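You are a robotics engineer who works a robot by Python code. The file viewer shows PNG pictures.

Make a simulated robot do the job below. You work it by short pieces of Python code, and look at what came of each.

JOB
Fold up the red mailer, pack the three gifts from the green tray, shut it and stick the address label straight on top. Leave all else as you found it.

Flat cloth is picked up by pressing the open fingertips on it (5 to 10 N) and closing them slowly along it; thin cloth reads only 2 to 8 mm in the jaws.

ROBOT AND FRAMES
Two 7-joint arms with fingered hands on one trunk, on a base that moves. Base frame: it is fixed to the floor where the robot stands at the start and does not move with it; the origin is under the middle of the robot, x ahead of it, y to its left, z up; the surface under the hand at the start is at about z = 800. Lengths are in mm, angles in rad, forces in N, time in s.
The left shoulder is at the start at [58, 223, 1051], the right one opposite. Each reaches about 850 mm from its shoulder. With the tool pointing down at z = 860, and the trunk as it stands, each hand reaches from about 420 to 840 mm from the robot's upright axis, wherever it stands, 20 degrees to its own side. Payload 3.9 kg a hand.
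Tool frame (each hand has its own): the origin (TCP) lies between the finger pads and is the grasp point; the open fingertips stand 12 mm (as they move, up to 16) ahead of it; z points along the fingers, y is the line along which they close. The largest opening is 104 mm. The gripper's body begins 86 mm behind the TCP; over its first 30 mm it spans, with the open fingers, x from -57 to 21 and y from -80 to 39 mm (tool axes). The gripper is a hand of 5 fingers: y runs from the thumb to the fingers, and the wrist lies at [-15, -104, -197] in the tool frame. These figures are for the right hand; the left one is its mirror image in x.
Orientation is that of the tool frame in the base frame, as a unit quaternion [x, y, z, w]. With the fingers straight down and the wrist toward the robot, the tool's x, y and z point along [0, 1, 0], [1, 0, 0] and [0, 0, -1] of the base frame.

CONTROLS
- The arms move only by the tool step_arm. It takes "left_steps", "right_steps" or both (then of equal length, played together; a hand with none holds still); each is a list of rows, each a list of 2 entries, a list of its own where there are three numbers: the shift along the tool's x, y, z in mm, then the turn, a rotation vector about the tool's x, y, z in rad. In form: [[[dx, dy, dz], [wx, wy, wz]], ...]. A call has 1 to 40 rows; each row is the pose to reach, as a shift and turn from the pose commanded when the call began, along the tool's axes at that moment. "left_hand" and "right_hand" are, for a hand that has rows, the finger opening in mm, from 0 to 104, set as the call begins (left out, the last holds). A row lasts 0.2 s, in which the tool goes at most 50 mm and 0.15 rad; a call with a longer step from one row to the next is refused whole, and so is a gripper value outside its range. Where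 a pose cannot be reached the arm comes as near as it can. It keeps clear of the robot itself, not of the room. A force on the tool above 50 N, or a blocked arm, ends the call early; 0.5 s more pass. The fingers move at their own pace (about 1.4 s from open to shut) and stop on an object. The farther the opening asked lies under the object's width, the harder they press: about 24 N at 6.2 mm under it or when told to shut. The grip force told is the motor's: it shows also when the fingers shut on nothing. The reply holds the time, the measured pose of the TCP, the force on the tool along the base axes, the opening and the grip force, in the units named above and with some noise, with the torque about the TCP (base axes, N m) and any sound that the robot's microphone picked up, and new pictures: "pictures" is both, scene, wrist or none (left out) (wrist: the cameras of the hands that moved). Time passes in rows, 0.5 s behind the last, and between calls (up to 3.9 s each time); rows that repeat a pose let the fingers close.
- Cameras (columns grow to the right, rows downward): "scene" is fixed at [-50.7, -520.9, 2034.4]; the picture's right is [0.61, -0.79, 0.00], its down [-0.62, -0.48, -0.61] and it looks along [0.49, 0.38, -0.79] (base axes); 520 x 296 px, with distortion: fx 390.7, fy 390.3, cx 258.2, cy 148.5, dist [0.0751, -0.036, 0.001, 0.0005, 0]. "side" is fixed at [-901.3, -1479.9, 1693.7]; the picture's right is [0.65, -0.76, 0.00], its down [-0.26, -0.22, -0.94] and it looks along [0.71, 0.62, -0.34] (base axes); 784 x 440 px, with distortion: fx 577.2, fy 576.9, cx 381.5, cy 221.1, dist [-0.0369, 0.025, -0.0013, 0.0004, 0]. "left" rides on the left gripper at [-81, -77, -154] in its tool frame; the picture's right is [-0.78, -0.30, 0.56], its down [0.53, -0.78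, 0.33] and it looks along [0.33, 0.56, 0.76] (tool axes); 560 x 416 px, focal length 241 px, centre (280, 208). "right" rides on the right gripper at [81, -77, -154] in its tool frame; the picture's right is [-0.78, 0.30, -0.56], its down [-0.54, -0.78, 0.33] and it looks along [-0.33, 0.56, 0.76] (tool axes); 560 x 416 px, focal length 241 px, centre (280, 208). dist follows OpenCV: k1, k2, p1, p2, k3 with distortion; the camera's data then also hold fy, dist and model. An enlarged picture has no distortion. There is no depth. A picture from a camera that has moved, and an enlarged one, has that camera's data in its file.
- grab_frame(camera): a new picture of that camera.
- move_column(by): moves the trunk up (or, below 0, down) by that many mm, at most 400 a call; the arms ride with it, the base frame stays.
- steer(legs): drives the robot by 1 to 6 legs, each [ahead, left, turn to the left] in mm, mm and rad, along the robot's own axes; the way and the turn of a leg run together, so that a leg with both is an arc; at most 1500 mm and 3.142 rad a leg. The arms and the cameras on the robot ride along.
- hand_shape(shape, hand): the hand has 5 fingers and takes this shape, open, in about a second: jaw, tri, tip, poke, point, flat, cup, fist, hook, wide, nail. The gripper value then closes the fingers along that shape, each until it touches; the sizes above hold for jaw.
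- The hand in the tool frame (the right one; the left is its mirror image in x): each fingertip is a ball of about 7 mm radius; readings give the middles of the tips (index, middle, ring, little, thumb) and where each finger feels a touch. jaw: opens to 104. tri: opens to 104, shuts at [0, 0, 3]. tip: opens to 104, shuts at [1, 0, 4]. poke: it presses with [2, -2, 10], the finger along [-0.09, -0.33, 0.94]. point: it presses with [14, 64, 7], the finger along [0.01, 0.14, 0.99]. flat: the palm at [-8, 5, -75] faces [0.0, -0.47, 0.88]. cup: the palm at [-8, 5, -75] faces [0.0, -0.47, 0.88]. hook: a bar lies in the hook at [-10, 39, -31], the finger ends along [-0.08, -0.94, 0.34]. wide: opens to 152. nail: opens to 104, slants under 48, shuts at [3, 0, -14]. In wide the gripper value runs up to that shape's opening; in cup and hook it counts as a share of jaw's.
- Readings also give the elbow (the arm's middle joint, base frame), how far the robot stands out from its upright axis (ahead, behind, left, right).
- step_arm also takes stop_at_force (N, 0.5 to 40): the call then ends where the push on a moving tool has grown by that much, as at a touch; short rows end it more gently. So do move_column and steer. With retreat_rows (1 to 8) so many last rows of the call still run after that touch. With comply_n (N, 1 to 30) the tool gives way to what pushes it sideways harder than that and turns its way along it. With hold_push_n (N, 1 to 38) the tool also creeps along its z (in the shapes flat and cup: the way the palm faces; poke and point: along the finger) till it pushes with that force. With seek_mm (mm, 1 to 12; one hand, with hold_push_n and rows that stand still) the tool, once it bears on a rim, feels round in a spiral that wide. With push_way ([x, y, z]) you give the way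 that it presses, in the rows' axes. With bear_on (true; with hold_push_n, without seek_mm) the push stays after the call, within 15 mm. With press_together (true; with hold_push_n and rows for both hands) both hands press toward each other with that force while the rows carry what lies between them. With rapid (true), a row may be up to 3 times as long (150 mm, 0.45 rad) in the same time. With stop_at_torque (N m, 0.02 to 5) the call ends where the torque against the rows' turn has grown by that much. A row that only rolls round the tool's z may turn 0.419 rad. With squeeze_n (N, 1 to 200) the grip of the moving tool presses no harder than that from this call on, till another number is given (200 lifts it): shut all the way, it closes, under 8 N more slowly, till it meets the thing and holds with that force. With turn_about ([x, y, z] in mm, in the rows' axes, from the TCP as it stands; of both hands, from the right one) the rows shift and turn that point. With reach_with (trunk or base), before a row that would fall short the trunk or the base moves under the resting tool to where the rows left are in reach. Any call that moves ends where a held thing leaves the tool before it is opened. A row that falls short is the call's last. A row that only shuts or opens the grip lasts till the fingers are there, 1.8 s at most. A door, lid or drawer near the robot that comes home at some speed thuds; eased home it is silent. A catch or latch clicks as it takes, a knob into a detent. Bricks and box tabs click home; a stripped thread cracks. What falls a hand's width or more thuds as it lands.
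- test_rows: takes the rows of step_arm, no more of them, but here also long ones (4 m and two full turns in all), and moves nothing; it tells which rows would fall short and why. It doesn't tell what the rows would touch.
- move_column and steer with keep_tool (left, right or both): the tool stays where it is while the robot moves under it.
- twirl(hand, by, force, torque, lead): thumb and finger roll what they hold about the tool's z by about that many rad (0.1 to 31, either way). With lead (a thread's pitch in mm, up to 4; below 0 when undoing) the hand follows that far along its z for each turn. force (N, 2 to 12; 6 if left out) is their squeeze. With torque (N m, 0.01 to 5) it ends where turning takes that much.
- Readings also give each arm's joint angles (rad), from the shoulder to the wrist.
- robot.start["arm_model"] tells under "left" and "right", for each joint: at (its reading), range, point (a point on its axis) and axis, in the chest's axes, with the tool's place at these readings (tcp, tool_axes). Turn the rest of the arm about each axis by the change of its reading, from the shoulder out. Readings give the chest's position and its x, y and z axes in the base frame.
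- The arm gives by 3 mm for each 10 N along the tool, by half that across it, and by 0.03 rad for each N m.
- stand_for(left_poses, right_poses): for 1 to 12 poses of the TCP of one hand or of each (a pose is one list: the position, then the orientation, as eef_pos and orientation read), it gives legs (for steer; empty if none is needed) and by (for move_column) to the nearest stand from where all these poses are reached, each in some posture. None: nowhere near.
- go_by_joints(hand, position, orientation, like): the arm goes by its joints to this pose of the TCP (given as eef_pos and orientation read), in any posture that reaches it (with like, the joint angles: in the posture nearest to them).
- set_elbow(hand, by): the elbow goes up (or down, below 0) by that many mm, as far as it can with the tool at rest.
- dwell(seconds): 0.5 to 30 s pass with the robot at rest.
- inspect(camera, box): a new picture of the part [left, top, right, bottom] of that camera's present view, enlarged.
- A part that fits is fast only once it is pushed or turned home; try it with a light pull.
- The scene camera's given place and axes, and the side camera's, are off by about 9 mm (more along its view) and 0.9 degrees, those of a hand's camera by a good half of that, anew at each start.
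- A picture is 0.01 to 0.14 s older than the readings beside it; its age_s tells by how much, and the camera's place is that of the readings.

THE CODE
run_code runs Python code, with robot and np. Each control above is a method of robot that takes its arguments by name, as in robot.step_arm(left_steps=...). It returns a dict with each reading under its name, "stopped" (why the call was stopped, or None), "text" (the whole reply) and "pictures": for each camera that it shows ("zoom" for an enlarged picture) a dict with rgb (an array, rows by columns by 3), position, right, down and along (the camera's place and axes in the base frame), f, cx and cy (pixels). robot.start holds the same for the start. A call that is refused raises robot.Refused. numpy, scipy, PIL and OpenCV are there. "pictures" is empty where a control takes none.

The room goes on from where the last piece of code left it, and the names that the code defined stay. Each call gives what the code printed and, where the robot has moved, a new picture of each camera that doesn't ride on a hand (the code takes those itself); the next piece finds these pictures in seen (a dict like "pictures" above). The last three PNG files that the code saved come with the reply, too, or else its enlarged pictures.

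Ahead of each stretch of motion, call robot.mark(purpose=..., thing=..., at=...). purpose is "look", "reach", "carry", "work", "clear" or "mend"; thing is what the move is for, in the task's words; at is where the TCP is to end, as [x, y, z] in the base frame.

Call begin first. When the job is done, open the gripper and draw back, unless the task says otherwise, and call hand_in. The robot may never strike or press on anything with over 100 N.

Request:
begin()

```text
The code runs in /workdir/runs/start0.
t: 0.0
left_eef_pos: [475.2, 255.7, 985.9]
left_orientation: [0.707, 0.708, 0.0, 0.0]
left_force: [0.6, -0.4, -0.1]
left_moment: [0.01, -0.01, 0.01]
left_gripper_width: 103.7
left_grip_force: 0.0
left_shape: jaw
left_fingertips: [[-5.4, 57.8, 2.6], [11.0, 59.4, 4.6], [27.7, 59.4, 0.2], [43.3, 57.7, -19.3], [0.1, -59.5, 1.9]]
left_joint angles: [1.312, 0.86, -0.515, 2.129, 1.077, -1.96, 0.817]
left_elbow: [265.5, 464.4, 973.9]
right_eef_pos: [512.8, -137.4, 1025.2]
right_orientation: [0.707, 0.708, -0.001, -0.001]
right_force: [0.0, -0.2, -0.3]
right_moment: [-0.01, 0.04, 0.02]
right_gripper_width: 103.6
right_grip_force: 0.1
right_shape: jaw
right_fingertips: [[5.5, 58.1, 2.1], [-10.9, 58.9, 4.5], [-28.2, 59.0, -0.4], [-43.0, 56.6, -18.6], [0.8, -59.4, 2.3]]
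right_joint angles: [1.691, 0.586, -0.916, 1.916, -2.058, 1.936, -2.094]
right_elbow: [338.2, -392.3, 1050.7]
trunk travel left (down, up): [-175.0, 216.0]
robot x, y, heading: [-1.3, 3.3, 0.001]
stands out: [589.0, 423.0, 545.0, 467.0]
chest position: [20.6, 0.6, 1055.8]
chest axes: [[0.9857, -0.0001, -0.1686], [0.0, 1.0, -0.0005], [0.1686, 0.0005, 0.9857]]
at 0 s; pictures: scene, side
```

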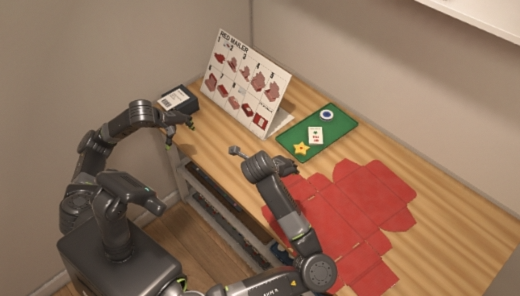

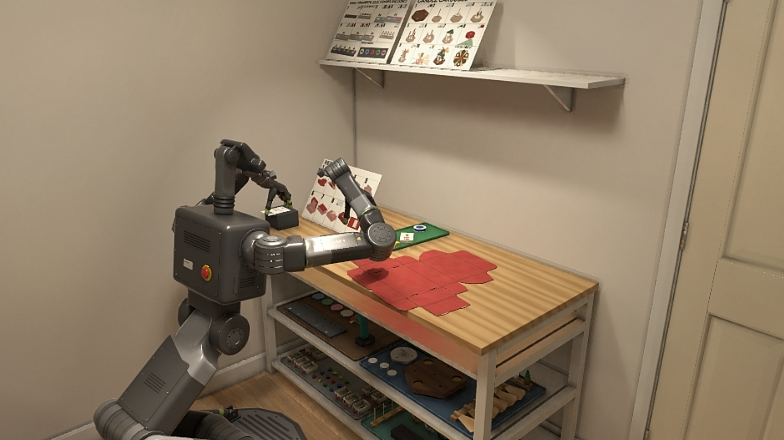

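```python
from PIL import Image
import cv2, json
def save(p,name):
    Image.fromarray(np.asarray(p['rgb']).astype(np.uint8)).save(name)
print(robot.start.keys())
r=robot.inspect(camera='scene',box=[195,20,305,145])
print(r['pictures'].keys(), r['text'])
z=r['pictures']['zoom']; print({k:v for k,v in z.items() if k!='rgb'}, z['rgb'].shape)
save(z,'a.png')
r=robot.inspect(camera='scene',box=[250,140,430,296]); save(r['pictures']['zoom'],'b.png')
r=robot.inspect(camera='side',box=[330,210,510,330]); save(r['pictures']['zoom'],'c.png')
print(json.dumps(robot.start['arm_model'],default=str))
```

```text
dict_keys(['stopped', 'text', 't', 'left_eef_pos', 'left_orientation', 'left_force', 'left_moment', 'left_gripper_width', 'left_grip_force', 'left_shape', 'left_fingertips', 'left_joint angles', 'left_elbow', 'right_eef_pos', 'right_orientation', 'right_force', 'right_moment', 'right_gripper_width', 'right_grip_force', 'right_shape', 'right_fingertips', 'right_joint angles', 'right_elbow', 'trunk travel left (down, up)', 'robot x, y, heading', 'stands out', 'chest position', 'chest axes', 'pictures', 'arm_model'])
dict_keys(['zoom']) 2.38 times; it has an f, cx and cy of its own
{'position': array([ -50.7, -520.9, 2034.4]), 'right': array([ 0.6108, -0.7918,  0.    ]), 'down': array([-0.6245, -0.4818, -0.6147]), 'along': array([ 0.4867,  0.3754, -0.7888]), 'f': 928.5, 'cx': 279.3, 'cy': 303.6, 'age_s': 0.049} (295, 520, 3)
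{"left": {"at": [1.31319, 0.85975, -0.51574, 2.12983, 1.07669, -1.95931, 0.81681], "range": [[-1.15192, 2.96706], [-0.40143, 2.56563], [-2.56563, 2.56563], [0.03491, 2.51327], [-2.86234, 2.86234], [-2.00713, 2.00713], [-3.00197, 3.00197]], "point": [[37.7, 153.0, 0.4], [37.7, 222.5, 0.5], [99.8, 297.0, -15.7], [256.2, 464.3, -38.5], [288.4, 408.4, 36.4], [320.9, 269.6, 184.6], [360.9, 269.6, 146.9]], "axis": [[0.0001, -1.0, -0.0005], [0.2528, -0.0005, 0.9675], [-0.6314, -0.7578, 0.1646], [0.5131, -0.5674, -0.644], [-0.1581, 0.675, -0.7206], [-0.4993, -0.6843, -0.5314], [-0.7285, -0.0004, 0.685]], "slides": [false, false, false, false, false, false, false], "tcp": [457.2, 254.7, 7.9], "tool_axes": [[-0.0001, 1.0, 0.0005], [0.9855, 0.0, 0.1695], [0.1695, 0.0005, -0.9855]]}, "right": {"at": [1.6907, 0.58661, -0.9156, 1.9162, -2.05792, 1.93574, -2.09492], "range": [[-1.15192, 2.96706], [-0.40143, 2.56563], [-2.56563, 2.56563], [0.03491, 2.51327], [-2.86234, 2.86234], [-2.00713, 2.00713], [-3.00197, 3.00197]], "point": [[37.8, -154.1, 0.3], [37.8, -223.6, 0.2], [119.0, -278.0, 10.2], [315.8, -391.8, 46.5], [339.6, -319.5, 109.5], [352.0, -153.2, 229.9], [392.1, -153.2, 192.2]], "axis": [[0.0001, -1.0, -0.0005], [0.1217, 0.0005, -0.9926], [0.8267, -0.5536, 0.1011], [-0.4312, -0.5079, 0.7457], [0.0603, 0.8085, 0.5855], [-0.5936, 0.5006, -0.6301], [0.7281, 0.0007, -0.6855]], "slides": [false, false, false, false, false, false, false], "tcp": [488.3, -138.1, 53.2], "tool_axes": [[-0.0003, 1.0, 0.0006], [0.9856, 0.0002, 0.169], [0.169, 0.0007, -0.9856]]}}
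at 0 s; pictures: a.png, b.png, c.png
```

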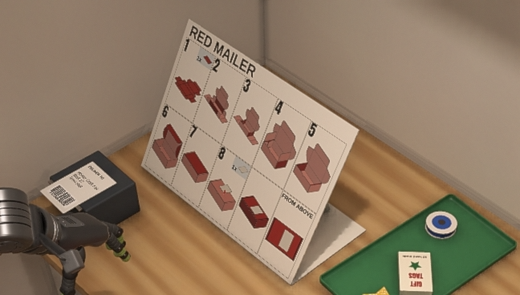

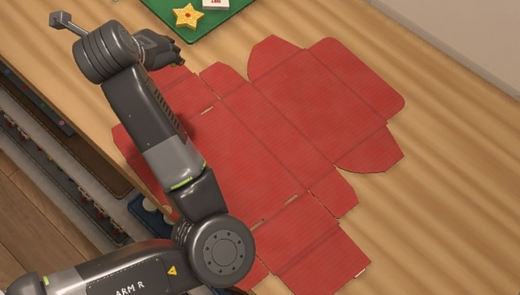

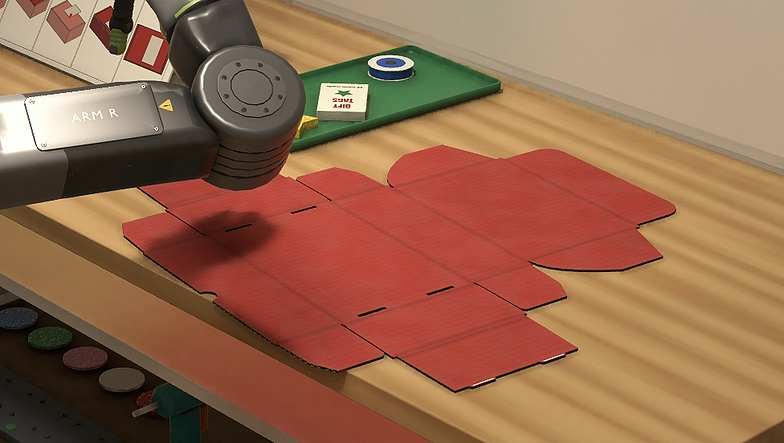

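```python
def zoom(cam,box,name=None):
    r=robot.inspect(camera=cam,box=box); z=r['pictures']['zoom']
    if name: save(z,name)
    return z
L=robot.grab_frame(camera='left')['pictures']['left']; R=robot.grab_frame(camera='right')['pictures']['right']
save(L,'a.png'); save(R,'b.png')
z=zoom('side',[295,150,395,240],'c.png')
```

```text
at 0 s; pictures: a.png, b.png, c.png
```

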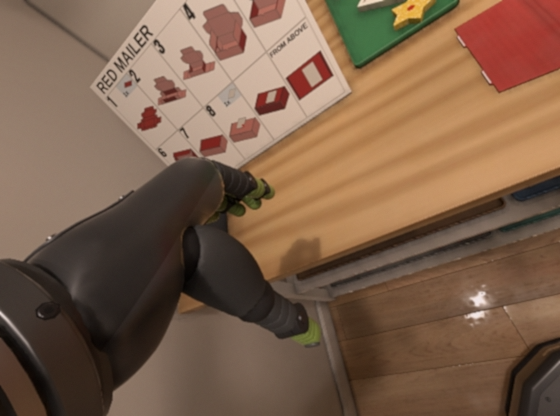

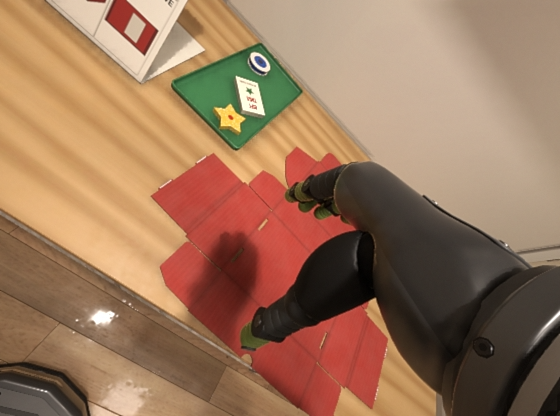

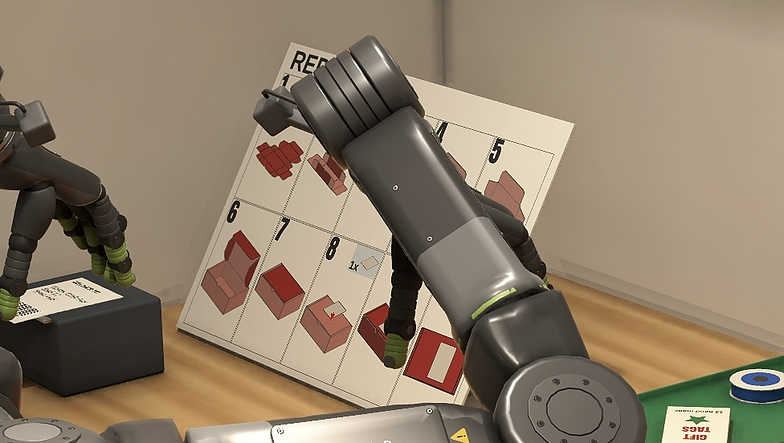

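```python
z1=zoom('left',[115,45,225,135],'a.png')
z2=zoom('left',[185,0,295,85],'b.png')
z3=zoom('left',[190,45,345,165],'c.png')
```

```text
at 0 s; pictures: a.png, b.png, c.png
```

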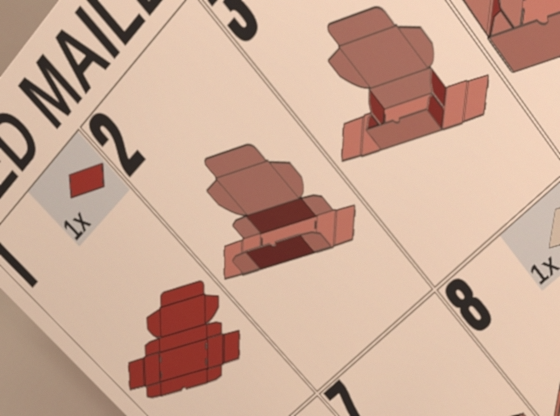

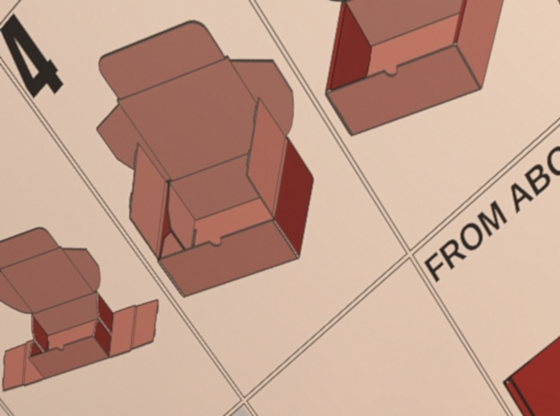

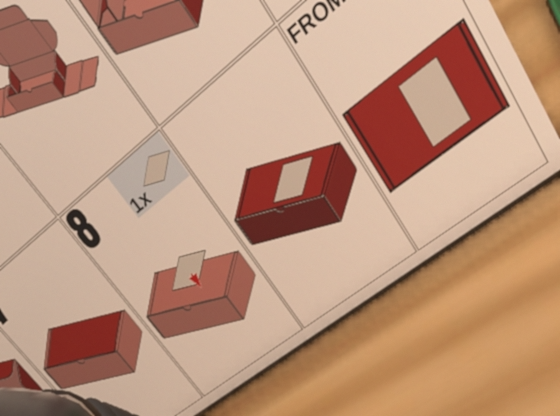

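```python
def up(z,name,k=2):
    im=Image.fromarray(z['rgb']); im.resize((im.width*k,im.height*k),Image.LANCZOS).save(name)
z1=zoom('scene',[205,35,255,85]); up(z1,'a.png')
z2=zoom('scene',[240,55,290,105]); up(z2,'b.png')
z3=zoom('scene',[200,68,280,135]); up(z3,'c.png')
```

```text
at 0 s; pictures: a.png, b.png, c.png
```

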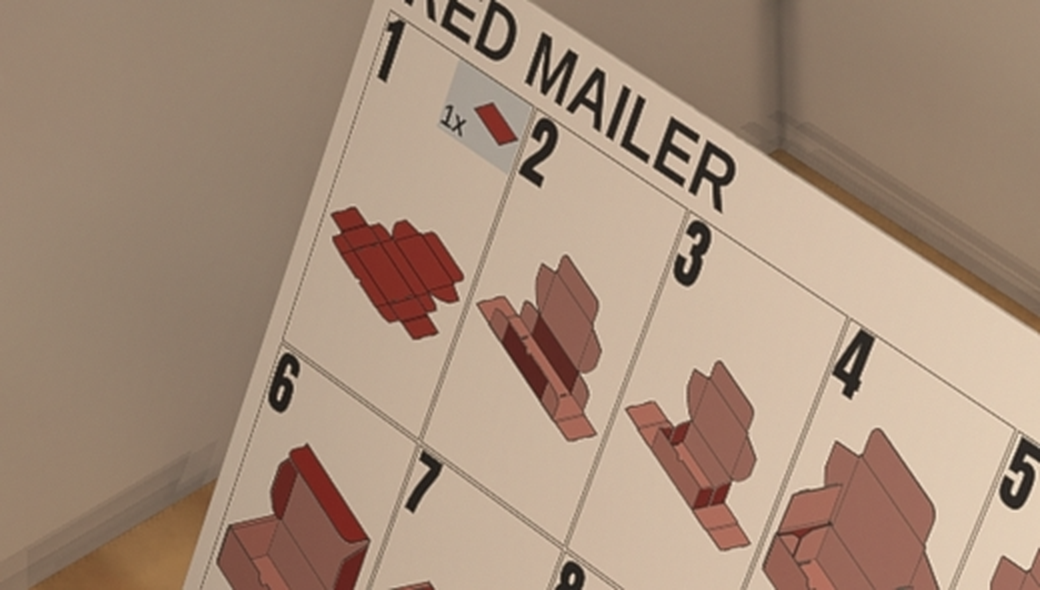

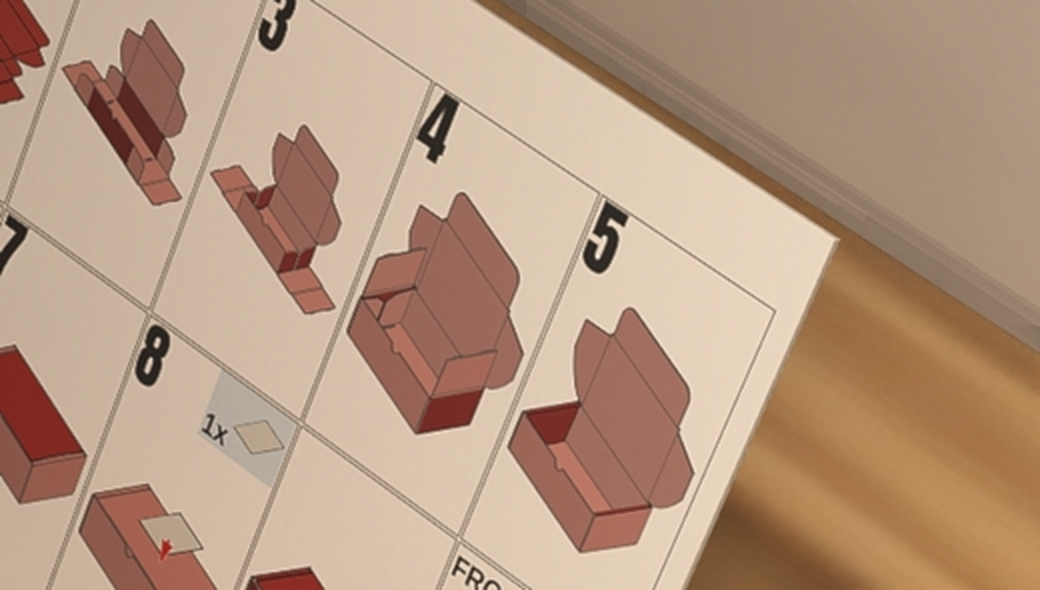

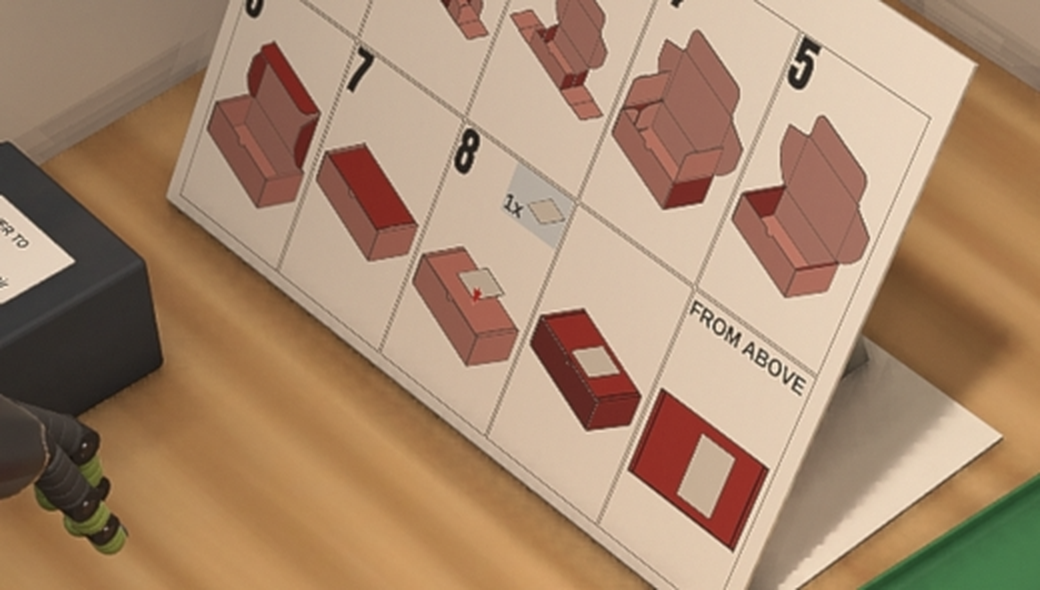

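```python
from scipy.spatial.transform import Rotation as Rot
def cam_of(p): return {k:(np.array(v,float) if k in('position','right','down','along') else v) for k,v in p.items() if k!='rgb'}
def proj(p,P):
    P=np.asarray(P,float); d=P-np.asarray(p['position'])
    x=d@np.asarray(p['right']); y=d@np.asarray(p['down']); z=d@np.asarray(p['along'])
    x=x/z;y=y/z
    if p.get('dist') is not None:
        k1,k2,p1,p2,k3=p['dist']; r2=x*x+y*y; f=1+k1*r2+k2*r2*r2+k3*r2**3
        x,y=x*f+2*p1*x*y+p2*(r2+2*x*x), y*f+p1*(r2+2*y*y)+2*p2*x*y
    return np.stack([p['f']*x+p['cx'],p.get('fy',p['f'])*y+p['cy']],-1)
def ray(p,uv):
    x=(uv[0]-p['cx'])/p['f']; y=(uv[1]-p['cy'])/p.get('fy',p['f'])
    if p.get('dist') is not None:
        x,y=cv2.undistortPoints(np.array([[[x,y]]],float),np.eye(3),np.array(p['dist'],float))[0,0]
    d=x*np.asarray(p['right'])+y*np.asarray(p['down'])+np.asarray(p['along'])
    return np.asarray(p['position'],float),d/np.linalg.norm(d)
def onz(p,uv,z):
    o,d=ray(p,uv); return o+d*(z-o[2])/d[2]
def tri(*obs):
    A=np.zeros((3,3));b=np.zeros(3);rs=[]
    for p,uv in obs:
        o,d=ray(p,uv); M=np.eye(3)-np.outer(d,d); A+=M;b+=M@o; rs.append((o,M))
    X=np.linalg.solve(A,b); return X,[round(float(np.linalg.norm(M@(X-o))),1) for o,M in rs]
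def rect(p,x0,x1,y0,y1,z,s=2.0,grid=50):
    # top view: up = +x, right = -y
    xs=np.arange(x1,x0,-1/s); ys=np.arange(y1,y0,-1/s)
    X,Y=np.meshgrid(xs,ys,indexing='ij'); P=np.stack([X,Y,np.full_like(X,z)],-1)
    uv=proj(p,P).astype(np.float32)
    im=cv2.remap(np.asarray(p['rgb']),uv[...,0],uv[...,1],cv2.INTER_CUBIC)
    if grid:
        for x in range(int(np.ceil(x0/grid)*grid),int(x1)+1,grid):
            r=int(round((x1-x)*s)); cv2.line(im,(0,r),(12,r),(0,255,255),1); cv2.putText(im,str(x),(14,r+4),0,0.4,(0,255,255),1)
            for y in range(int(np.ceil(y0/grid)*grid),int(y1)+1,grid):
                c=int(round((y1-y)*s)); cv2.drawMarker(im,(c,r),(0,255,255),cv2.MARKER_CROSS,6,1)
        for y in range(int(np.ceil(y0/grid)*grid),int(y1)+1,grid):
            c=int(round((y1-y)*s)); cv2.putText(im,str(y),(c-14,12),0,0.4,(0,255,255),1)
    return im
def sv(im,name): Image.fromarray(im).save(name)
Zs=zoom('side',[335,235,505,330]); Zc=zoom('scene',[255,150,425,296])
Zr=zoom('right',[130,130,410,416])
for z,n in((Zs,'a.png'),(Zc,'b.png'),(Zr,'c.png')):
    sv(rect(z,400,950,-520,150,800,1.6),n)
print({k:v for k,v in robot.start['pictures']['scene'].items() if k!='rgb'})
print(cam_of(R))
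```

```text
{'position': array([ -50.7, -520.9, 2034.4]), 'right': array([ 0.6108, -0.7918,  0.    ]), 'down': array([-0.6245, -0.4818, -0.6147]), 'along': array([ 0.4867,  0.3754, -0.7888]), 'f': 390.7, 'cx': 258.2, 'cy': 148.5, 'fy': 390.3, 'dist': array([ 0.0751, -0.036 ,  0.001 ,  0.0005,  0.    ]), 'model': 'radial', 'age_s': 0.049}
{'position': array([ 436.6,  -56.9, 1176.7]), 'right': array([ 0.2976, -0.7759,  0.5561]), 'down': array([-0.7776, -0.535 , -0.3303]), 'along': array([ 0.5539, -0.3341, -0.7626]), 'f': 240.8, 'cx': 280.0, 'cy': 208.0, 'age_s': 0.031}
at 0 s; pictures: a.png, b.png, c.png
```

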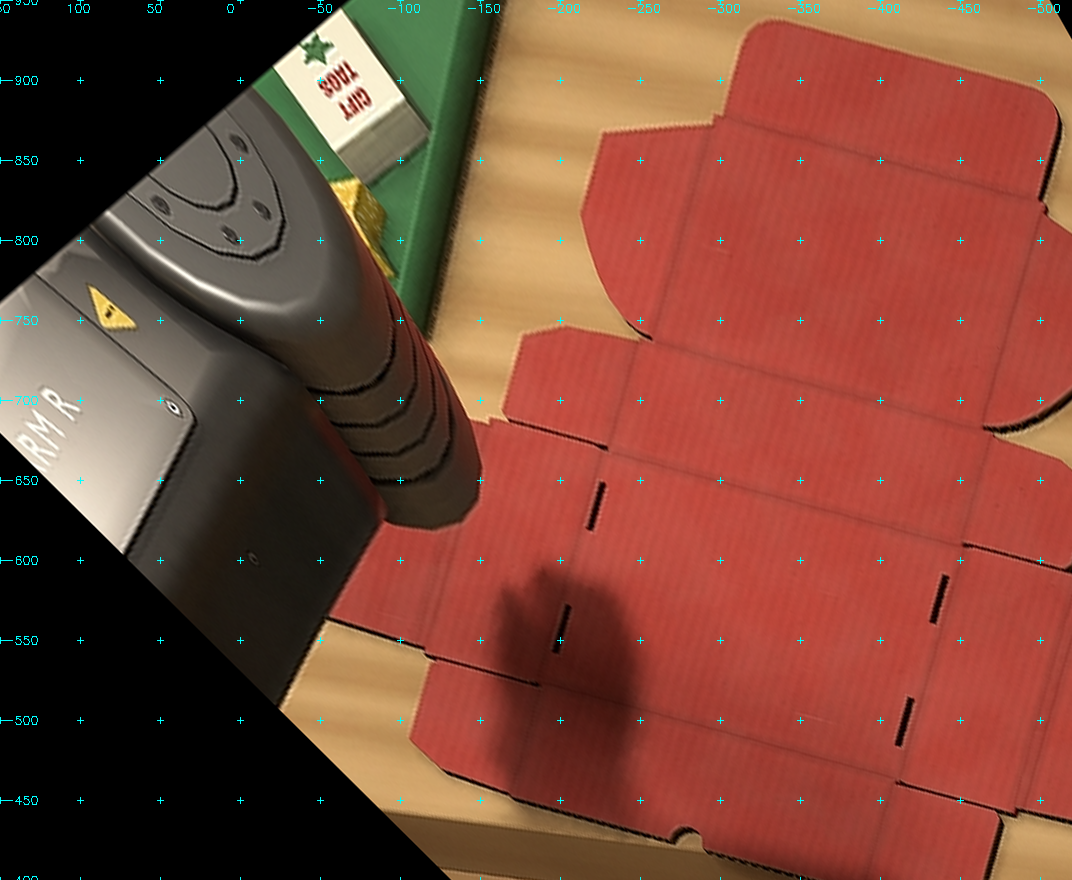

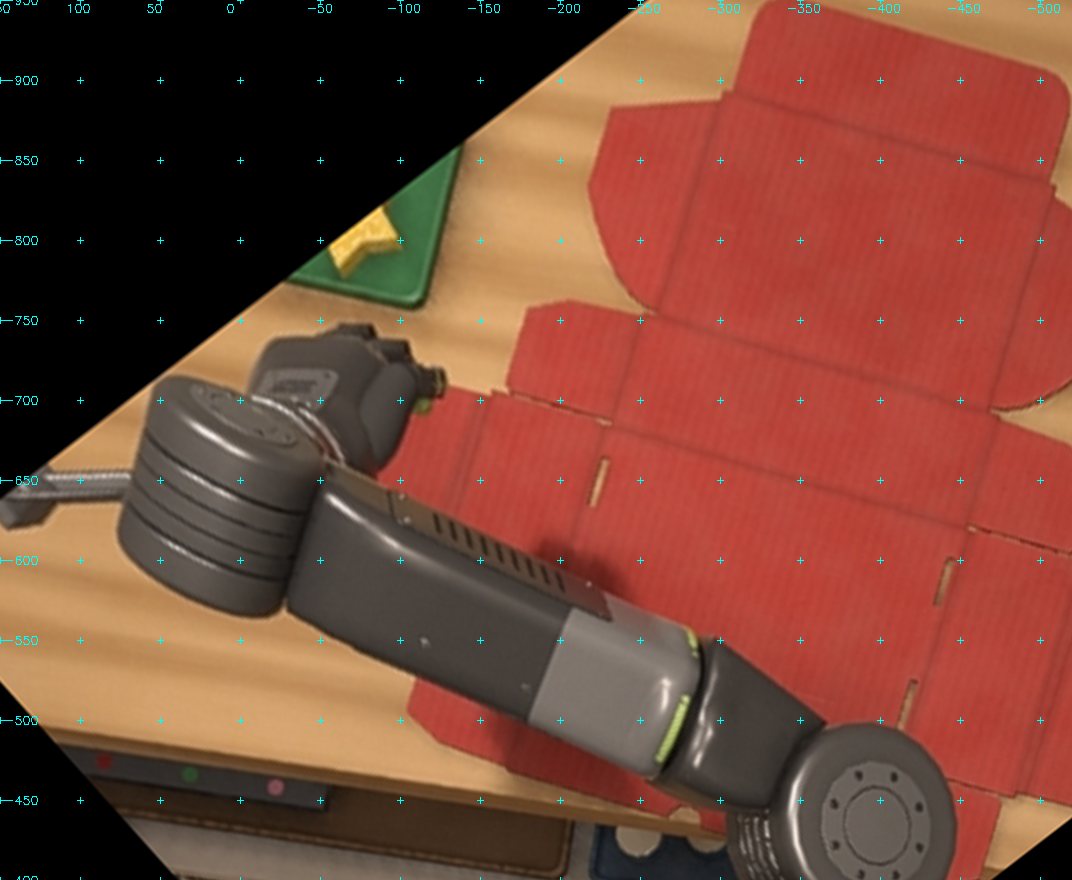

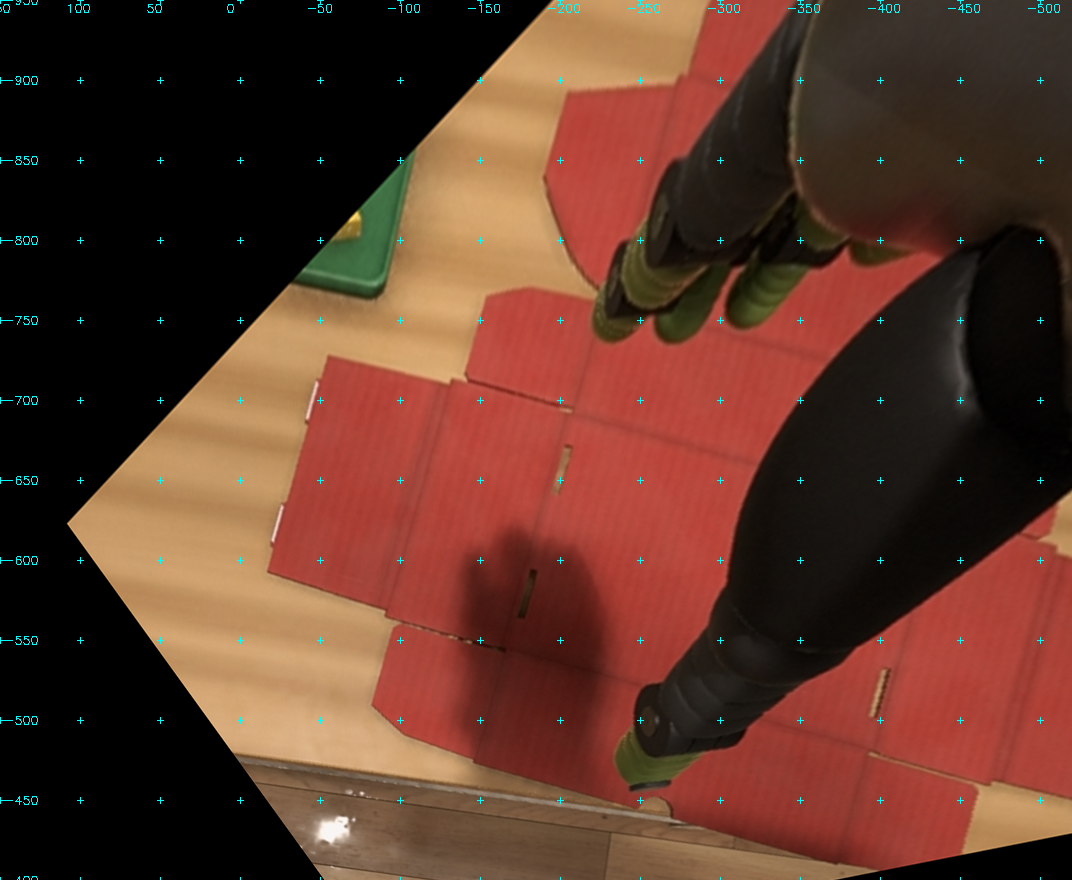

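```python
z1=zoom('side',[405,275,475,320],'a.png')
z2=zoom('side',[440,245,505,290],'b.png')
z3=zoom('side',[340,250,420,315],'c.png')
print(z1['f'],z2['f'],z3['f'])
```

```text
5660.6 5660.6 3923.9
at 0 s; pictures: a.png, b.png, c.png
```

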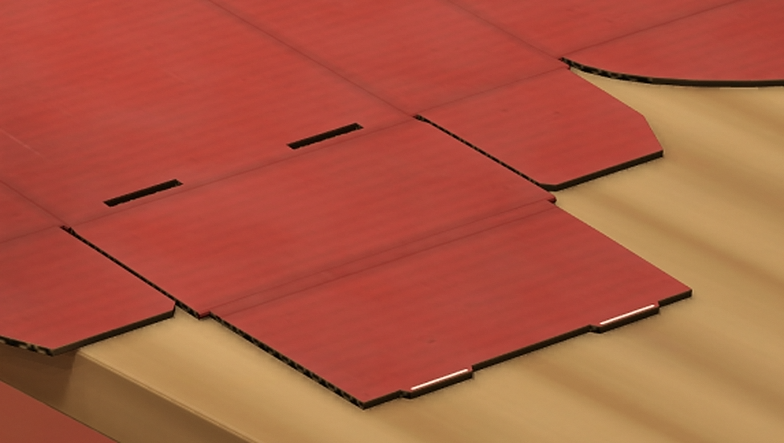

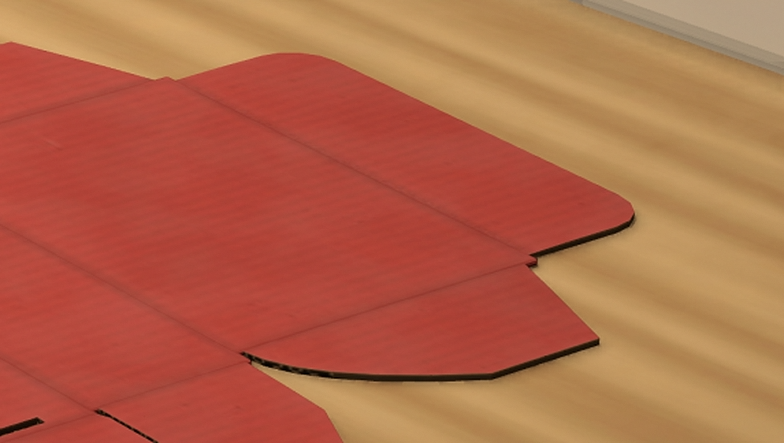

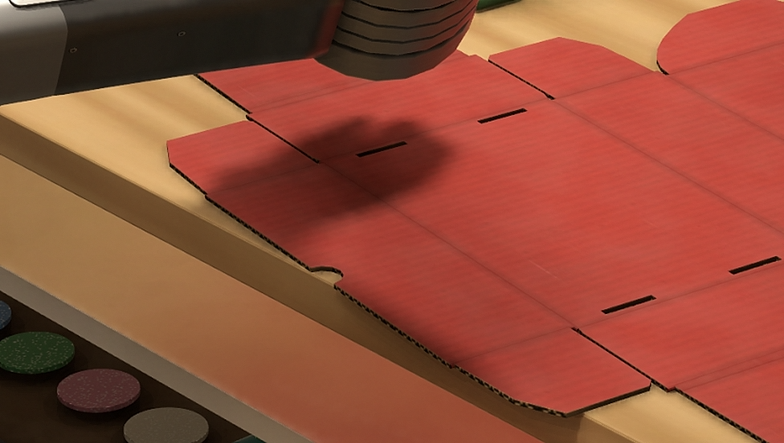

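```python
SZ={'scene':(520,296),'side':(784,440),'left':(560,416),'right':(560,416)}
def tiles(cam,box,k=5.0):
    W,H=SZ[cam]; w,h=W/k,H/k
    l,t,r_,b=box; l=max(l,0);t=max(t,0);r_=min(r_,W);b=min(b,H)
    nx=max(1,int(np.ceil((r_-l-w)/(w*0.88)))+1); ny=max(1,int(np.ceil((b-t-h)/(h*0.88)))+1)
    out=[]
    for i in range(nx):
        for j in range(ny):
            x=l+(r_-l-w)*(i/(nx-1) if nx>1 else .5); y=t+(b-t-h)*(j/(ny-1) if ny>1 else .5)
            x=min(max(x,0),W-w); y=min(max(y,0),H-h)
            out.append(zoom(cam,[int(x),int(y),int(min(x+w,W)),int(min(y+h,H))]))
    return out
def sample(ts,P):
    if isinstance(ts,dict): ts=[ts]
    acc=np.zeros(P.shape[:-1]+(3,),np.float32); ws=np.zeros(P.shape[:-1],np.float32)
    for p in ts:
        uv=proj(p,P).astype(np.float32); H,W=p['rgb'].shape[:2]
        w=np.clip(np.minimum(np.minimum(uv[...,0],W-1-uv[...,0]),np.minimum(uv[...,1],H-1-uv[...,1]))-1,0,20)
        w=w*(((P-np.asarray(p['position']))@np.asarray(p['along']))>0)
        if w.max()<=0: continue
        im=cv2.remap(np.asarray(p['rgb']),uv[...,0],uv[...,1],cv2.INTER_CUBIC).astype(np.float32)
        acc+=im*w[...,None]; ws+=w
    return np.clip(acc/np.maximum(ws,1e-6)[...,None],0,255).astype(np.uint8)
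def frameM(x,y,z,th):
    M=np.eye(4); M[:3,:3]=Rot.from_euler('z',th).as_matrix(); M[:3,3]=[x,y,z]; return M
def rectB(ts,M,u0,u1,v0,v1,w=0,s=2.0,grid=50):
    us=u1-np.arange(int((u1-u0)*s))/s; vs=v1-np.arange(int((v1-v0)*s))/s
    U,V=np.meshgrid(us,vs,indexing='ij'); P=np.stack([U,V,np.full_like(U,w)],-1)@M[:3,:3].T+M[:3,3]
    im=sample(ts,P)
    if grid:
        for x in range(int(np.ceil(u0/grid)*grid),int(u1)+1,grid):
            r=int(round((u1-x)*s)); cv2.putText(im,str(x),(2,r+4),0,0.4,(0,255,255),1)
            for y in range(int(np.ceil(v0/grid)*grid),int(v1)+1,grid):
                c=int(round((v1-y)*s)); cv2.drawMarker(im,(c,r),(0,255,255),cv2.MARKER_CROSS,6,1)
        for y in range(int(np.ceil(v0/grid)*grid),int(v1)+1,grid):
            c=int(round((v1-y)*s)); cv2.putText(im,str(y),(c-14,12),0,0.4,(0,255,255),1)
    return im
T0={}
T0['scene']=tiles('scene',[140,70,440,296],5.5)
T0['side']=tiles('side',[255,195,610,360],5.5)
T0['right']=tiles('right',[100,30,420,416],3)
T0['left']=tiles('left',[180,0,560,350],3)
print({k:len(v) for k,v in T0.items()})
sv(rectB(T0['side'],frameM(567,-320,800,np.radians(-15.2)),-180,390,-290,290,0,2),'a.png')
sv(rectB(T0['scene'],frameM(578,-322,800,np.radians(-15.8)),-180,390,-290,290,0,2),'b.png')
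sv(rectB(T0['right'],frameM(586,-301,800,np.radians(-15.8)),-180,390,-290,290,0,2),'c.png')
```

```text
{'scene': 20, 'side': 9, 'right': 8, 'left': 9}
at 0 s; pictures: a.png, b.png, c.png
```

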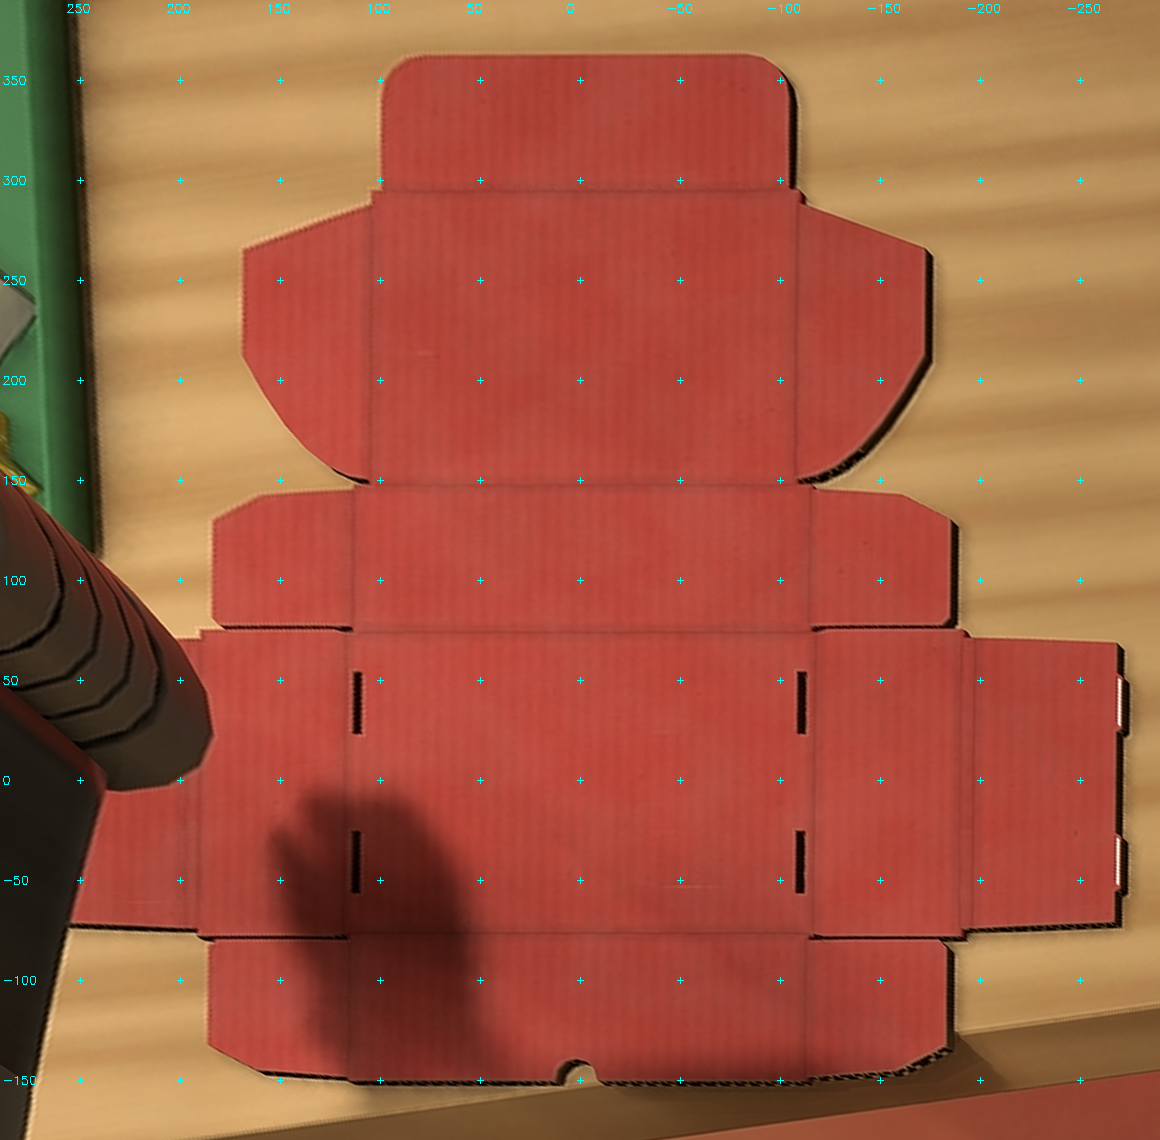

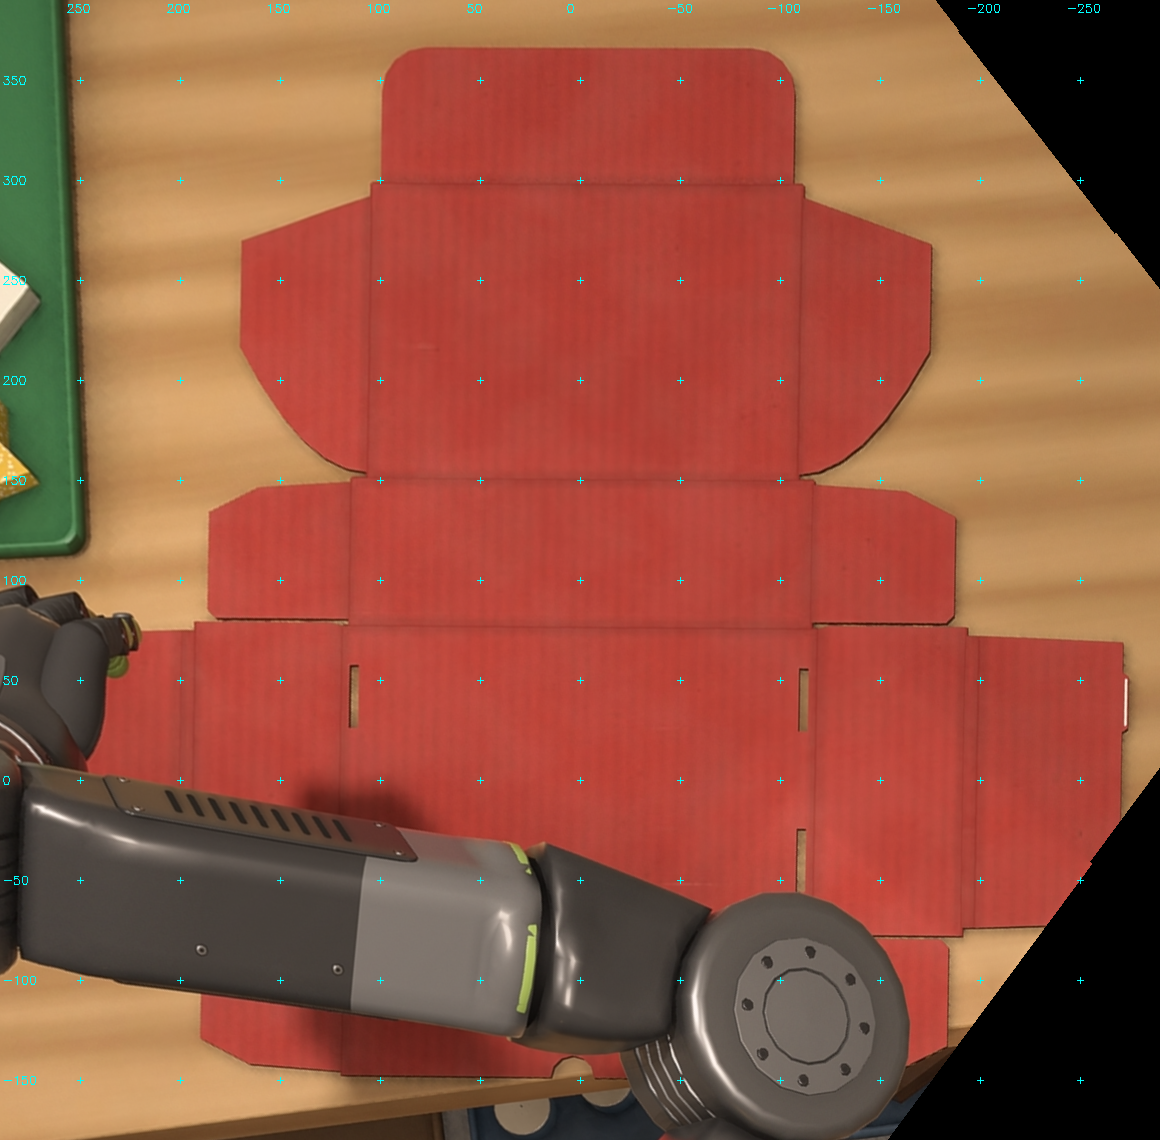

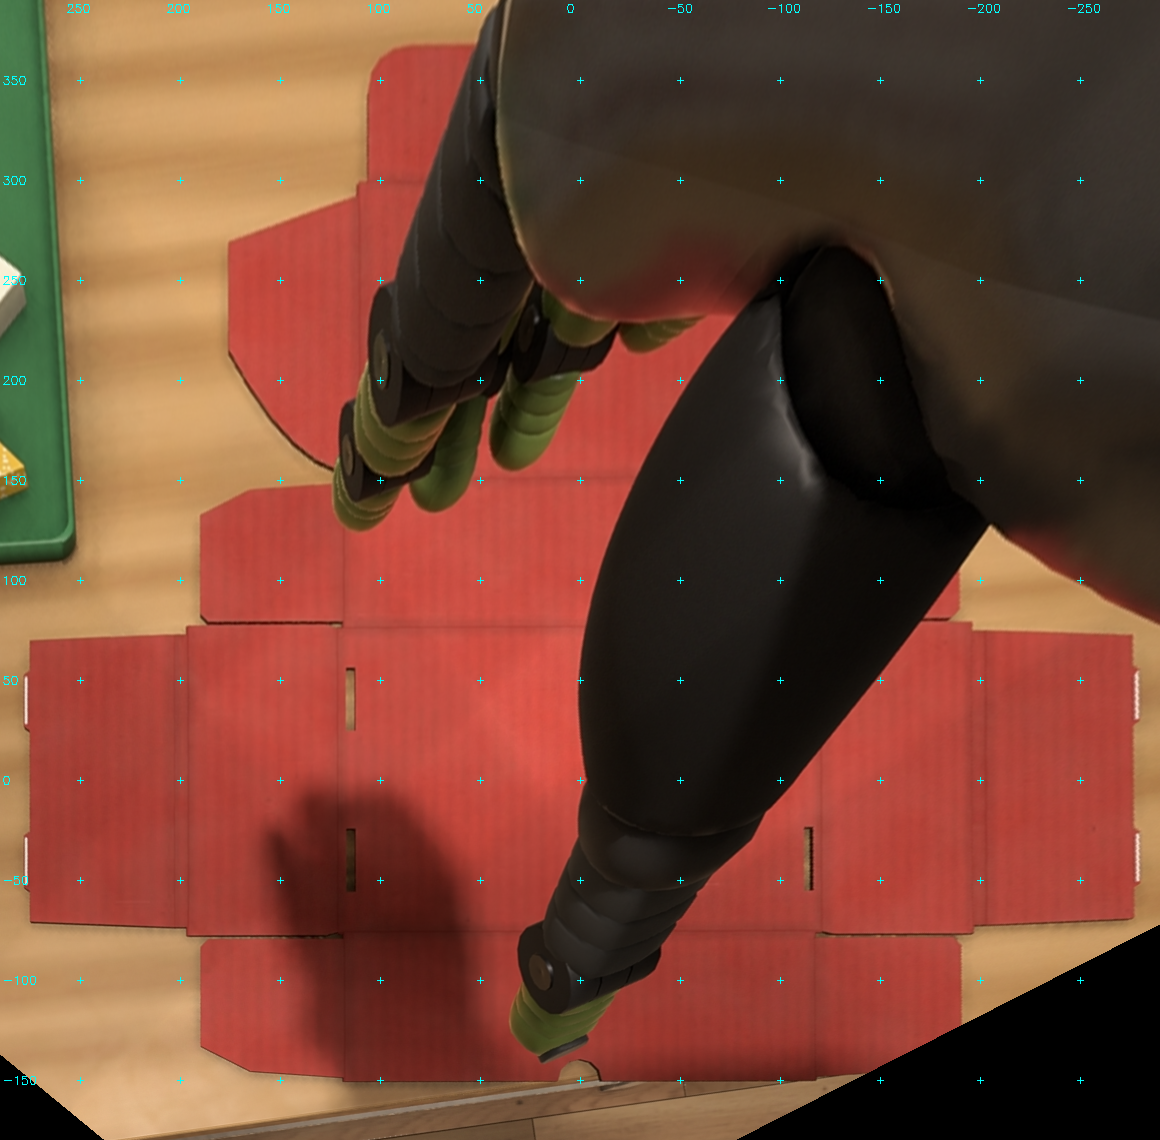

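```python
I4=frameM(0,0,800,0)
sv(rectB(T0['scene'],I4,380,1150,-300,650,0,1.3),'a.png')
zb=zoom('left',[400,200,560,416]);
sv(rectB([L,R],frameM(0,0,250,0),0,600,-400,400,0,1.0),'b.png')
z=zoom('scene',[148,78,208,120]); up(z,'c.png')
```

```text
at 0 s; pictures: a.png, b.png, c.png
```

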